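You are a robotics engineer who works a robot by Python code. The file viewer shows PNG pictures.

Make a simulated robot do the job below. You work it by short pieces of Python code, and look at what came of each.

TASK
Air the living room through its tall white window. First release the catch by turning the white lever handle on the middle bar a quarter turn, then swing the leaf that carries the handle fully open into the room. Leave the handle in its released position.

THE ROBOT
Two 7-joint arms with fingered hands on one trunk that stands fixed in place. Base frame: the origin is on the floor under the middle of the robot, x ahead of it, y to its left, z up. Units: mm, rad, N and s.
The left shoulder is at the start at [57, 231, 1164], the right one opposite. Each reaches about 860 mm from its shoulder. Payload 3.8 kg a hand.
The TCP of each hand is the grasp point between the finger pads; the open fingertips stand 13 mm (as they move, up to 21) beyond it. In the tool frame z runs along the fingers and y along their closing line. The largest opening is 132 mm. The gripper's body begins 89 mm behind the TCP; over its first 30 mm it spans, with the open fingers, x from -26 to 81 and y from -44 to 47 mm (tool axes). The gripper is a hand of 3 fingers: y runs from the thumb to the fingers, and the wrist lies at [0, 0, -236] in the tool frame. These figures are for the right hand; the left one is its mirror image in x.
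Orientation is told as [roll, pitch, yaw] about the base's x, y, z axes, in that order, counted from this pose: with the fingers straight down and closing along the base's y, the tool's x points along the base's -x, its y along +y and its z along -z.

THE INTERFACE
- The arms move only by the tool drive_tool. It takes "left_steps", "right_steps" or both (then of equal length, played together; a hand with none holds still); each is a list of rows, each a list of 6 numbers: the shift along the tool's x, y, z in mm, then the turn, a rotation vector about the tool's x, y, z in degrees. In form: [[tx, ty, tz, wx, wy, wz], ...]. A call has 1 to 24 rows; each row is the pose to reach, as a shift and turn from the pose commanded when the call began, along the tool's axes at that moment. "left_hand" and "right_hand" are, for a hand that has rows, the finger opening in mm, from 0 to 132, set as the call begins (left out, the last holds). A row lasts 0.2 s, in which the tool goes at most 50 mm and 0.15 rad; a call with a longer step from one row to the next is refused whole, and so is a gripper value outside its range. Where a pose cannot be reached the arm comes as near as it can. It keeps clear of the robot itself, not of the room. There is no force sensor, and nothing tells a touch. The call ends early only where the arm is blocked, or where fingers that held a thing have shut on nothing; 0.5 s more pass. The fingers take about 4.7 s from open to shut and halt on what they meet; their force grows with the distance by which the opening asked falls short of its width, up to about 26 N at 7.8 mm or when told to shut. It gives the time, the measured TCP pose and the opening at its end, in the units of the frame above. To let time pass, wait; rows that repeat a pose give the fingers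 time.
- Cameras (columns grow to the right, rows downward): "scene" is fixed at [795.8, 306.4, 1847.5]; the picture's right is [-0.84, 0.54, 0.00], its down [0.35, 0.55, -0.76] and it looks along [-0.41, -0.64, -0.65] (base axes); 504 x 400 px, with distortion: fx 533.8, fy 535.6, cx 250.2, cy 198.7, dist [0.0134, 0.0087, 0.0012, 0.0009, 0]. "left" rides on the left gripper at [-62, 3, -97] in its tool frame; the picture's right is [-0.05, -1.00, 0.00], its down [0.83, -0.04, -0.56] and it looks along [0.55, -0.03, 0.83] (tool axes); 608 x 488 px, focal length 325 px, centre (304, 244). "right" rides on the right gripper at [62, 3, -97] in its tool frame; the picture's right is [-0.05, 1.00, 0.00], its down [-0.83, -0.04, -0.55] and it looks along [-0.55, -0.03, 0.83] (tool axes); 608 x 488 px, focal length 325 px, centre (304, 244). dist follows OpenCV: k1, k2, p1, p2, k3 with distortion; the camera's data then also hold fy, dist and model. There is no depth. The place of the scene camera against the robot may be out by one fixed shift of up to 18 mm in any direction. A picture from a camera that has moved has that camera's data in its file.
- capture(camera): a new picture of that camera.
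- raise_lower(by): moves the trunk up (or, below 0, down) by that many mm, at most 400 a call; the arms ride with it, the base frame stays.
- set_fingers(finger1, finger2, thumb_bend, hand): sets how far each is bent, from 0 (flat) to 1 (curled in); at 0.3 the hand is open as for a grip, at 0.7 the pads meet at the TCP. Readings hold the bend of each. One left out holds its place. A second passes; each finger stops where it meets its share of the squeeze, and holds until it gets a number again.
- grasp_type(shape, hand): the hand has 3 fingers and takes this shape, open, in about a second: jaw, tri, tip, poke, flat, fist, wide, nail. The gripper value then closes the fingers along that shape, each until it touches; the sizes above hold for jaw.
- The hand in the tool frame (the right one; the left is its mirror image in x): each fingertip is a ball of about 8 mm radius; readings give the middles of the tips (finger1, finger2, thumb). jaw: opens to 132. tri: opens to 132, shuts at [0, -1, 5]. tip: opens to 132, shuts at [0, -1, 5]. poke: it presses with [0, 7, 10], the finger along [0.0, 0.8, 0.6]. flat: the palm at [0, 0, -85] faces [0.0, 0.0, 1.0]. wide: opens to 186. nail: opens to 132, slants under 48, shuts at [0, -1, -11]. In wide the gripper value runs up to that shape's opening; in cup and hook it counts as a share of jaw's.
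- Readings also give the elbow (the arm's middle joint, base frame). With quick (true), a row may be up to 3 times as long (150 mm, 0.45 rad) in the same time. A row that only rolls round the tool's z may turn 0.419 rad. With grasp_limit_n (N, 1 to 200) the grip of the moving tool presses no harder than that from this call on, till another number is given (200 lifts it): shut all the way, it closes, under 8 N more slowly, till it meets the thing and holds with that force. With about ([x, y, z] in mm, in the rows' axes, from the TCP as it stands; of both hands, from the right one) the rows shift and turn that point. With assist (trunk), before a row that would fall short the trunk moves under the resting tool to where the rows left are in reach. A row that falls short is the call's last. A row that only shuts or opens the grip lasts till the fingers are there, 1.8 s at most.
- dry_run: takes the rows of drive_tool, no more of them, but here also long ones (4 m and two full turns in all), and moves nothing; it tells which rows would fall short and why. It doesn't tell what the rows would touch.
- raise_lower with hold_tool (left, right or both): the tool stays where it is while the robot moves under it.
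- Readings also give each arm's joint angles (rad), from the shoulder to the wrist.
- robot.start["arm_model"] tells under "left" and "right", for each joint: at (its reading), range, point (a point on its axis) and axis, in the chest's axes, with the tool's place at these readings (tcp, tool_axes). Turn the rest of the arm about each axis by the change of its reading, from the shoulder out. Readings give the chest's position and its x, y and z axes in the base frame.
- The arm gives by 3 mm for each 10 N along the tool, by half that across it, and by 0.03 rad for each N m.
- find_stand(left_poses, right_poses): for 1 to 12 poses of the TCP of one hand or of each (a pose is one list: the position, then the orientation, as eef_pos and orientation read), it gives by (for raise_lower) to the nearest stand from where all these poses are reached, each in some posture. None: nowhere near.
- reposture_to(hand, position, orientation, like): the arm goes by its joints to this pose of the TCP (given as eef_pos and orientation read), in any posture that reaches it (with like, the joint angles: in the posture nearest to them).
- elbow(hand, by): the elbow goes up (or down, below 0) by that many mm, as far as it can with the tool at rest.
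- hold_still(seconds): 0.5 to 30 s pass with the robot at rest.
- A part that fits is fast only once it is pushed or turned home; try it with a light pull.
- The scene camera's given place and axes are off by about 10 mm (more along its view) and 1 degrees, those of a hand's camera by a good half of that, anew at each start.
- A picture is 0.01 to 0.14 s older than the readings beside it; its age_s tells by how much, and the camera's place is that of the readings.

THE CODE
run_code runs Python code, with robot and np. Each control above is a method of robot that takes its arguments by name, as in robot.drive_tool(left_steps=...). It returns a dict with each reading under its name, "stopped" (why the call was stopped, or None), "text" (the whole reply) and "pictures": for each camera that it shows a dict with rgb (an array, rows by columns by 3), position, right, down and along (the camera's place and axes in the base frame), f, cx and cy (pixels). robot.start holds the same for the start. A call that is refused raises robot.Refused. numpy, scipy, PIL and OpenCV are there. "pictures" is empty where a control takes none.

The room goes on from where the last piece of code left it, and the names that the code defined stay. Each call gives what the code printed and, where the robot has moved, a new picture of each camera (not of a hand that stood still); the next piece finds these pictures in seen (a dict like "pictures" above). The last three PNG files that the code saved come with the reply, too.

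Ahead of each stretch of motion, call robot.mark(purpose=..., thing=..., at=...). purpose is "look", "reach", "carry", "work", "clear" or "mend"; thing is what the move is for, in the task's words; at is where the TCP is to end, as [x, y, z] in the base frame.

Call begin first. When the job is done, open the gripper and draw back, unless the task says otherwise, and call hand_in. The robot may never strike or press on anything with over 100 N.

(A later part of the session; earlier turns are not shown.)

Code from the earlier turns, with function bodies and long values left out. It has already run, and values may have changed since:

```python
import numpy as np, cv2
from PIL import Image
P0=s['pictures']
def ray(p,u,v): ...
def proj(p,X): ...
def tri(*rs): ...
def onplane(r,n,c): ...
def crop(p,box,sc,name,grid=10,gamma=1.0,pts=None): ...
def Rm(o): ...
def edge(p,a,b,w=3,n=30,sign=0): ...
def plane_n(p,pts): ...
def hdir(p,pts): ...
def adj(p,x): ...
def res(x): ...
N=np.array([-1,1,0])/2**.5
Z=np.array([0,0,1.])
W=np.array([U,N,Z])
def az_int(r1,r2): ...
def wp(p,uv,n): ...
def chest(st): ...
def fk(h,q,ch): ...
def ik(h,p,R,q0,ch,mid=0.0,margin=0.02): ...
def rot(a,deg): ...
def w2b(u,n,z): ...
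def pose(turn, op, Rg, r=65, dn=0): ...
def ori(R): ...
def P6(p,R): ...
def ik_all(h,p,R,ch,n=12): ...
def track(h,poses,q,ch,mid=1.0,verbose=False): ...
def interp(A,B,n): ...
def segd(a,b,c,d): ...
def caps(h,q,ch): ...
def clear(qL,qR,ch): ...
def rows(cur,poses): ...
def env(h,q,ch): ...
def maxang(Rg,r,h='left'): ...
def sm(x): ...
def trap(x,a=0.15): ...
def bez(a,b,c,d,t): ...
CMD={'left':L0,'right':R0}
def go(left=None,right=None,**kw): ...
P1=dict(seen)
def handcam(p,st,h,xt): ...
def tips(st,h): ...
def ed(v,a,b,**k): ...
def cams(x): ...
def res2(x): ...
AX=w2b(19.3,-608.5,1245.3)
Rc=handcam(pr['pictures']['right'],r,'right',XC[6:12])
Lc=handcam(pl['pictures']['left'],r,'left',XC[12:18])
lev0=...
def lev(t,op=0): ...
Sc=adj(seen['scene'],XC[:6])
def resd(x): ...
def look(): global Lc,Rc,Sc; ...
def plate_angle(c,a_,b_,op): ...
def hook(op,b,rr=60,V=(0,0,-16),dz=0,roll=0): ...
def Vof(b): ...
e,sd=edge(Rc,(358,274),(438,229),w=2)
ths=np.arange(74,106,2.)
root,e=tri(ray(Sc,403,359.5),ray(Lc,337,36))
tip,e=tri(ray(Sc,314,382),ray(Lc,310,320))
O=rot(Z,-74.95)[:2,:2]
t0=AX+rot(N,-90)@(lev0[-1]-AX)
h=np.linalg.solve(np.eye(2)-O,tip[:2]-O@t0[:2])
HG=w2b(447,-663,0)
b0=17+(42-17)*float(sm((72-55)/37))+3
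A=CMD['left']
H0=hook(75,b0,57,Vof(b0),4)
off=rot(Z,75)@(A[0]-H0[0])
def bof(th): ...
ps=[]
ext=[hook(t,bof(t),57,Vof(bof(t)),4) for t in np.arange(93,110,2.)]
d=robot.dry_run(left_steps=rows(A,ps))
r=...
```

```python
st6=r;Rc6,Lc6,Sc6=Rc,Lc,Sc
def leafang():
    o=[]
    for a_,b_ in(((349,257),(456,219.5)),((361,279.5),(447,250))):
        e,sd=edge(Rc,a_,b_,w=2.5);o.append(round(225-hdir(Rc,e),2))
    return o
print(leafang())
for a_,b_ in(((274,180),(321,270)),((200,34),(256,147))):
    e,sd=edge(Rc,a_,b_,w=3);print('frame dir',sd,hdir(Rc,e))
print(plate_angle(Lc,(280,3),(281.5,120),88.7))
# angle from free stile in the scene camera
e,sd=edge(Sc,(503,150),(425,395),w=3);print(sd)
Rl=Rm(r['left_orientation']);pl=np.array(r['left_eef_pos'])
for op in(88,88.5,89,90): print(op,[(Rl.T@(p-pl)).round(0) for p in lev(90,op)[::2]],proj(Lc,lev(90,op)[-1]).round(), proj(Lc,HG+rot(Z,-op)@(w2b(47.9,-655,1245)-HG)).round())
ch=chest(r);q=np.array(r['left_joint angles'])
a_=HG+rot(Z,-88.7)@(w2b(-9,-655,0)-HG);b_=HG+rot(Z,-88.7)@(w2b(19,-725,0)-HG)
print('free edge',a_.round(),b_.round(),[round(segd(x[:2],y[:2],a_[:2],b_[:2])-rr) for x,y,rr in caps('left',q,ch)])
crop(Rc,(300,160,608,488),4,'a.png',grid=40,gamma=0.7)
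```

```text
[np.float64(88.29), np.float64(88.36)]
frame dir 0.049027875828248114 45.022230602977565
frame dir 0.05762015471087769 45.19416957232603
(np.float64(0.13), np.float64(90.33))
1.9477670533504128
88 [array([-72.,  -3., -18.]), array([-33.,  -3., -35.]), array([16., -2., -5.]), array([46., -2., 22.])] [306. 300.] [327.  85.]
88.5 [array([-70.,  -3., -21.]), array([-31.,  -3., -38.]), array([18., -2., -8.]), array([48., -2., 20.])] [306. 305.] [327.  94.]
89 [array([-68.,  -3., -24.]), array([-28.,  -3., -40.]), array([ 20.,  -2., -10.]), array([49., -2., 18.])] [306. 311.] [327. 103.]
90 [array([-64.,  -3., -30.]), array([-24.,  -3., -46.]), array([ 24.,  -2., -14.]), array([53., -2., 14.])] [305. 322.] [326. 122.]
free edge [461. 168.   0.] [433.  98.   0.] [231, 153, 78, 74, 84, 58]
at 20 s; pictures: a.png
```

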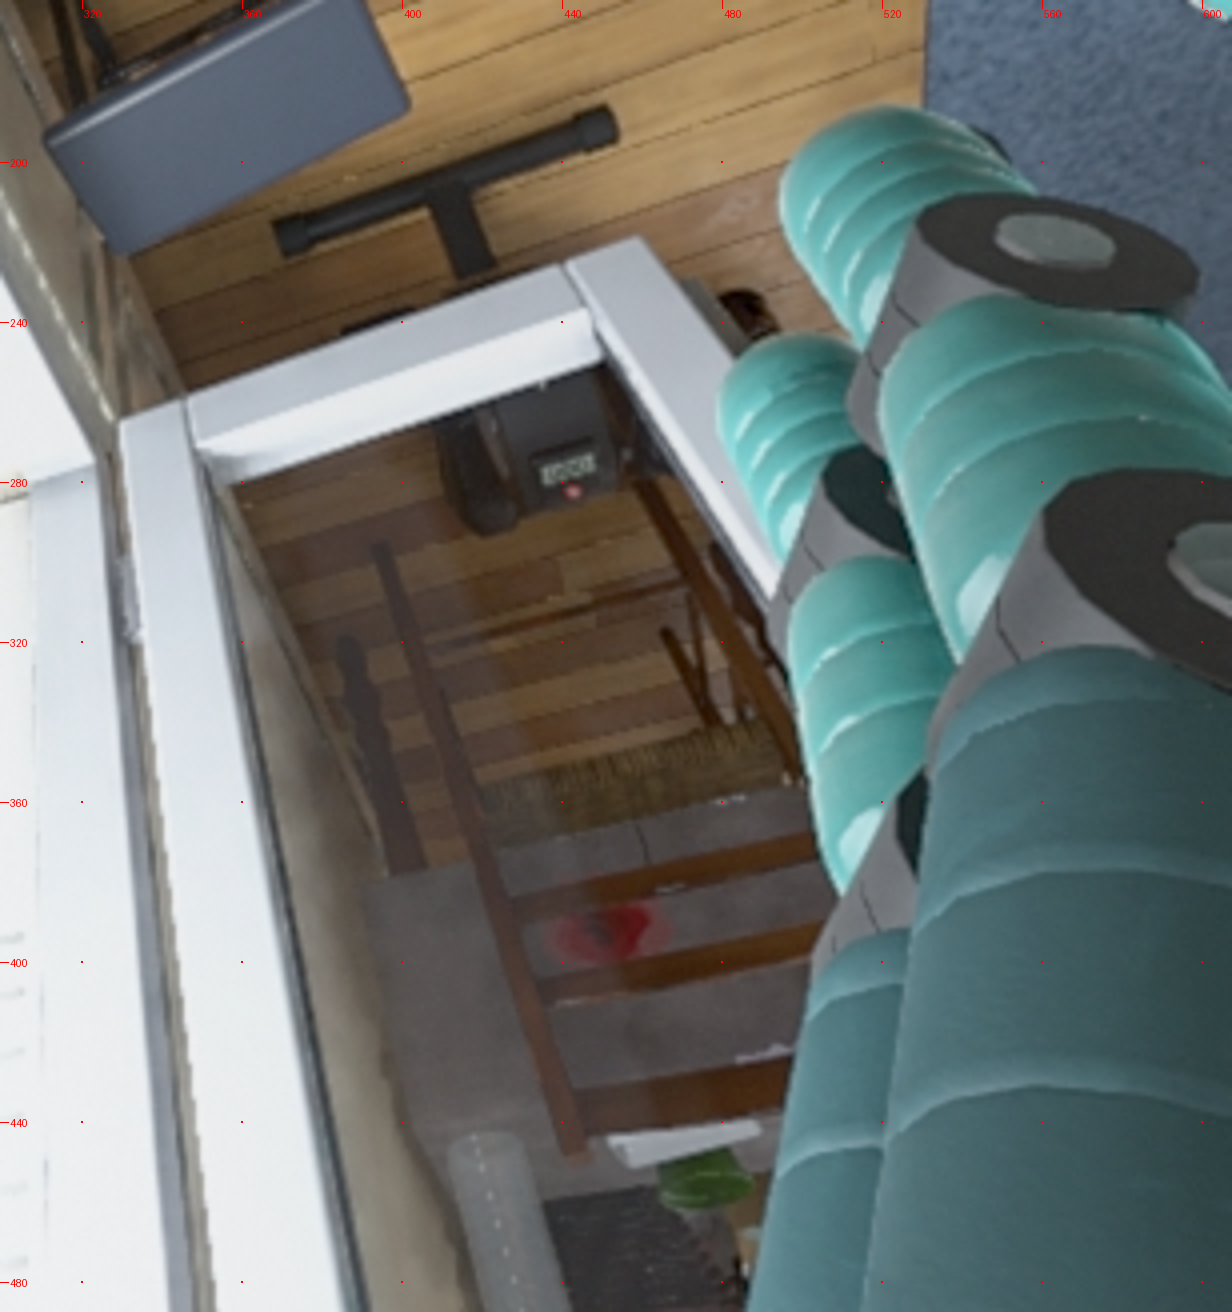

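```python
A=CMD['left'];nl=rot(Z,-88.4)@N
E=(A[0]-nl*17,A[1]);print(E[0],pl)
endp=np.array([520,320,1249.]);zt=A[1][:,2]
out=[E]
for i in range(1,11):
    t=float(trap(i/10,.3));out.append((bez(E[0],E[0]-zt*70,endp+np.array([35,-60,0]),endp,t),rot(Z,35*t*t)@A[1]))
for p,R in out:
    lf=lambda X:(W@(HG+rot(Z,88.4)@(X-HG))).round()[:2]
    print(lf(p),'f1',lf(p+R@[-12,30,7]),'cam',lf(p+R@[-62,3,-97]))
d=robot.dry_run(left_steps=rows(A,out));print(d['text'])
if 'every row is in reach' in d['text']:
    robot.mark(purpose='clear',thing='white lever handle',at=[float(v) for v in endp])
    r=go([(A[0]+(E[0]-A[0])*k,A[1]) for k in(.4,.8,1)])
    r=go([E],left_hand=56)
    if r['stopped'] is None and r['left_gripper_width']>40:
        r=go(out[1:])
    look();print(leafang())
```

```text
[ 552.4962  117.531  1249.3   ] [ 551.7  120.4 1247.9]
[  92. -626.] f1 [  86. -639.] cam [ -13. -579.]
[  90. -622.] f1 [  83. -635.] cam [ -15. -575.]
[  81. -610.] f1 [  75. -622.] cam [ -24. -563.]
[  65. -590.] f1 [  59. -603.] cam [ -41. -546.]
[  44. -569.] f1 [  39. -582.] cam [ -64. -530.]
[  22. -549.] f1 [  17. -563.] cam [ -89. -519.]
[  -3. -532.] f1 [  -6. -546.] cam [-116. -513.]
[ -29. -518.] f1 [ -30. -532.] cam [-144. -512.]
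[ -51. -508.] f1 [ -51. -522.] cam [-166. -517.]
[ -66. -503.] f1 [ -64. -517.] cam [-179. -521.]
[ -70. -502.] f1 [ -68. -515.] cam [-183. -523.]
every row is in reach
left fingertips at the last pose, as now bent (base frame): [[511.0, 312.0, 1246.0], [532.0, 322.0, 1250.0], [522.0, 317.0, 1244.0]]
left dev(tool) [-1.5 -1.3 -0.1] deg [-0.3  -0.06 -0.  ]
None
clock: 21.4
left_eef_pos: [551.0, 117.9, 1248.0]
left_orientation: [1.576, 0.0, 2.963]
left_gripper_width: 0.0
left_shape: jaw
left_bend: [0.74, 0.74, 0.72]
left_fingertips: [[-11.7, -2.5, 3.4], [12.1, -0.2, 1.9], [-0.2, -4.8, 2.4]]
left_joint angles: [2.162, 1.19, -1.874, 1.164, -2.658, -1.424, -1.674]
left_elbow: [303.6, 420.8, 1263.1]
right_eef_pos: [222.9, -484.1, 1352.5]
right_orientation: [-0.001, -0.034, 0.439]
right_gripper_width: 132.0
right_shape: jaw
right_bend: [0.3, 0.3, 0.3]
right_fingertips: [[12.0, 73.5, 5.4], [-12.5, 73.7, 4.9], [0.2, -74.8, 4.4]]
right_joint angles: [2.953, 0.478, 1.414, 1.354, 0.553, 1.979, -0.449]
right_elbow: [208.5, -223.1, 1452.7]
left joints allow a turn about the tool's z of: [1.396, -4.887]
trunk travel left (down, up): [-433.0, 49.0]
chest position: [18.5, -0.5, 1136.9]
chest axes: [[0.9475, 0.0, -0.3197], [0.0, 1.0, 0.0], [0.3197, 0.0, 0.9475]]
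left dev(tool) [ 0.5  0.4 -1.3] deg [-0.01  0.    0.  ]
None
clock: 22.6
left_eef_pos: [553.2, 118.7, 1249.7]
left_orientation: [1.571, 0.0, 2.964]
left_gripper_width: 56.4
left_shape: jaw
left_bend: [0.53, 0.53, 0.53]
left_fingertips: [[-12.5, 35.6, 5.3], [12.3, 36.2, 5.4], [0.5, -37.9, 3.6]]
left_joint angles: [2.164, 1.185, -1.874, 1.155, -2.662, -1.426, -1.669]
left_elbow: [301.7, 418.8, 1266.8]
right_eef_pos: [223.3, -484.1, 1352.3]
right_orientation: [0.0, -0.032, 0.438]
right_gripper_width: 132.0
right_shape: jaw
right_bend: [0.3, 0.3, 0.3]
right_fingertips: [[12.0, 73.5, 5.4], [-12.5, 73.7, 4.9], [0.2, -74.8, 4.4]]
right_joint angles: [2.951, 0.478, 1.414, 1.356, 0.553, 1.977, -0.449]
right_elbow: [208.8, -222.6, 1449.0]
left joints allow a turn about the tool's z of: [1.396, -4.887]
trunk travel left (down, up): [-433.0, 49.0]
chest position: [18.7, -0.5, 1136.9]
chest axes: [[0.9475, 0.0, -0.3197], [0.0, 1.0, 0.0], [0.3197, 0.0, 0.9475]]
left dev(tool) [0.  0.5 1.3] deg [-0.07 -0.15  0.23]
None
clock: 24.9
left_eef_pos: [520.6, 318.8, 1249.5]
left_orientation: [1.572, 0.004, -2.711]
left_gripper_width: 56.4
left_shape: jaw
left_bend: [0.53, 0.53, 0.53]
left_fingertips: [[-12.5, 35.6, 5.3], [12.3, 36.2, 5.4], [-0.4, -37.7, 4.2]]
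left_joint angles: [2.295, 1.876, -1.963, 1.59, -2.852, -1.03, -1.59]
left_elbow: [123.2, 538.7, 1244.6]
right_eef_pos: [223.1, -484.1, 1352.4]
right_orientation: [0.0, -0.034, 0.439]
right_gripper_width: 132.0
right_shape: jaw
right_bend: [0.3, 0.3, 0.3]
right_fingertips: [[12.0, 73.5, 5.4], [-12.5, 73.7, 4.9], [0.2, -74.8, 4.4]]
right_joint angles: [2.955, 0.48, 1.412, 1.353, 0.553, 1.981, -0.449]
right_elbow: [206.2, -222.8, 1450.0]
left joints allow a turn about the tool's z of: [1.396, -4.538]
trunk travel left (down, up): [-433.0, 49.0]
chest position: [18.9, -0.5, 1136.4]
chest axes: [[0.947, 0.0, -0.3212], [0.0001, 1.0, 0.0], [0.3212, 0.0, 0.947]]
[np.float64(88.31), np.float64(88.36)]
at 25 s; pictures: scene, right, left
```

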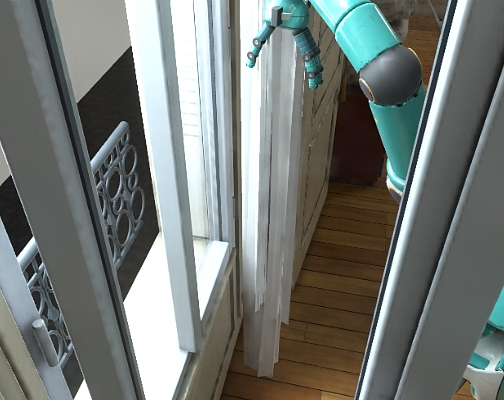

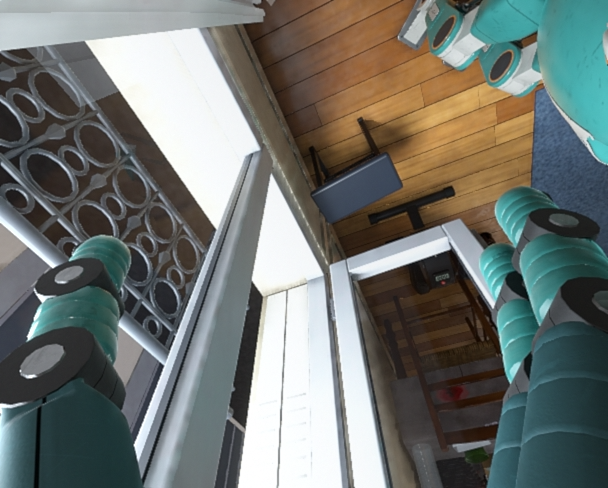

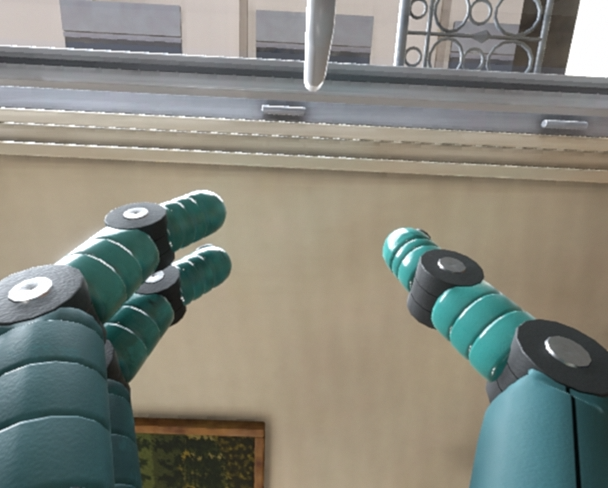

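```python
look();print(leafang())
for t in(85,88,90,92): print(t,proj(Lc,lev(t,88.4)[-1]).round(1))
crop(Lc,(240,0,400,140),6,'a.png',grid=20,pts=lev(90,88.4))
Image.fromarray(np.hstack([P1['right']['rgb'],Rc['rgb']])).save('b.png')
Image.fromarray(np.hstack([P0['scene']['rgb'],Sc['rgb']])).save('c.png')
```

```text
[np.float64(88.31), np.float64(88.38)]
85 [323.   81.9]
88 [316.2  81.7]
90 [311.6  81.5]
92 [307.1  81.2]
at 25 s; pictures: a.png, b.png, c.png
```

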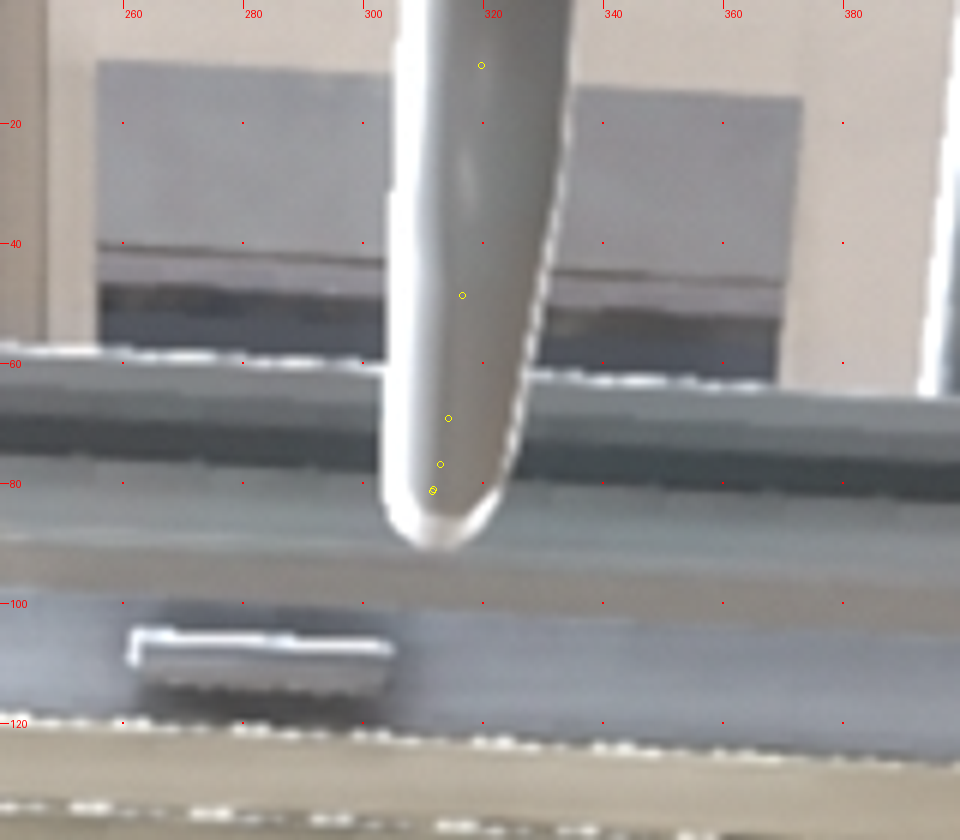

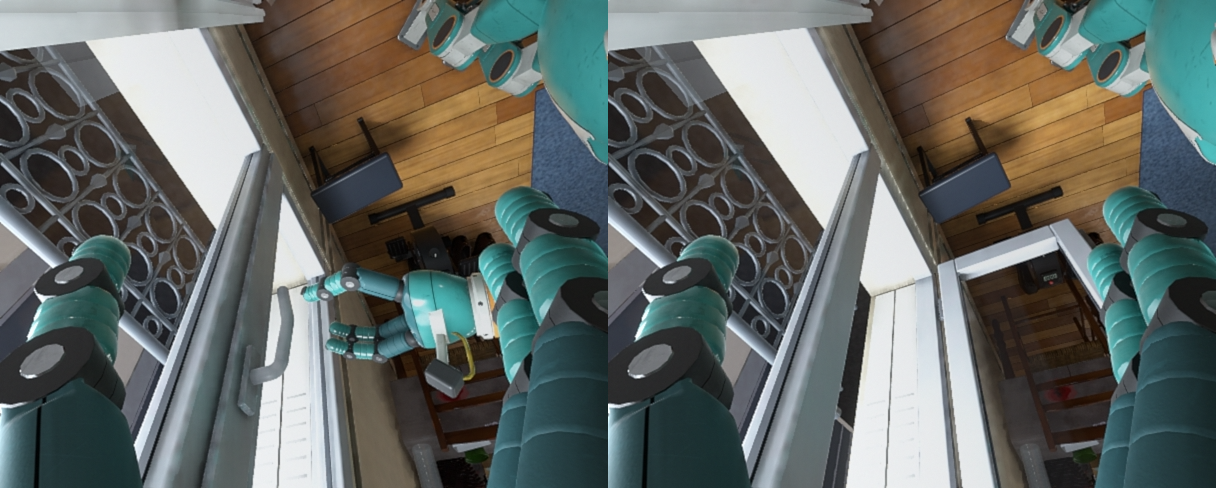

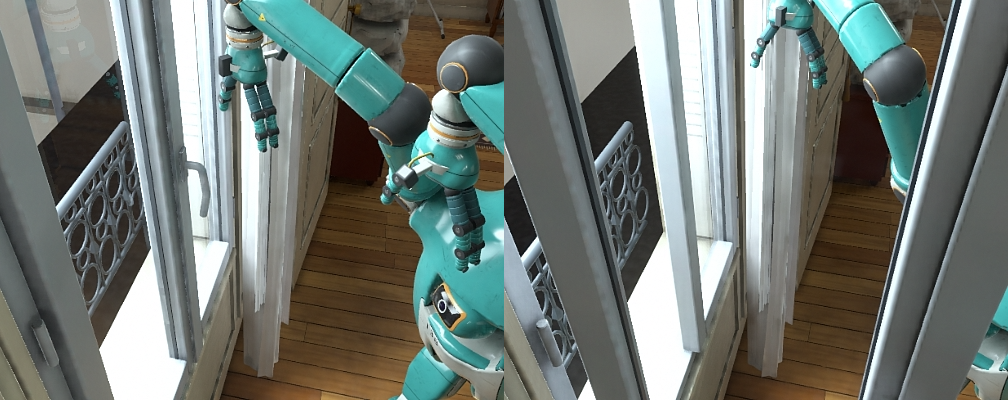

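Request:
hand_in()

```text
Handed in.
```

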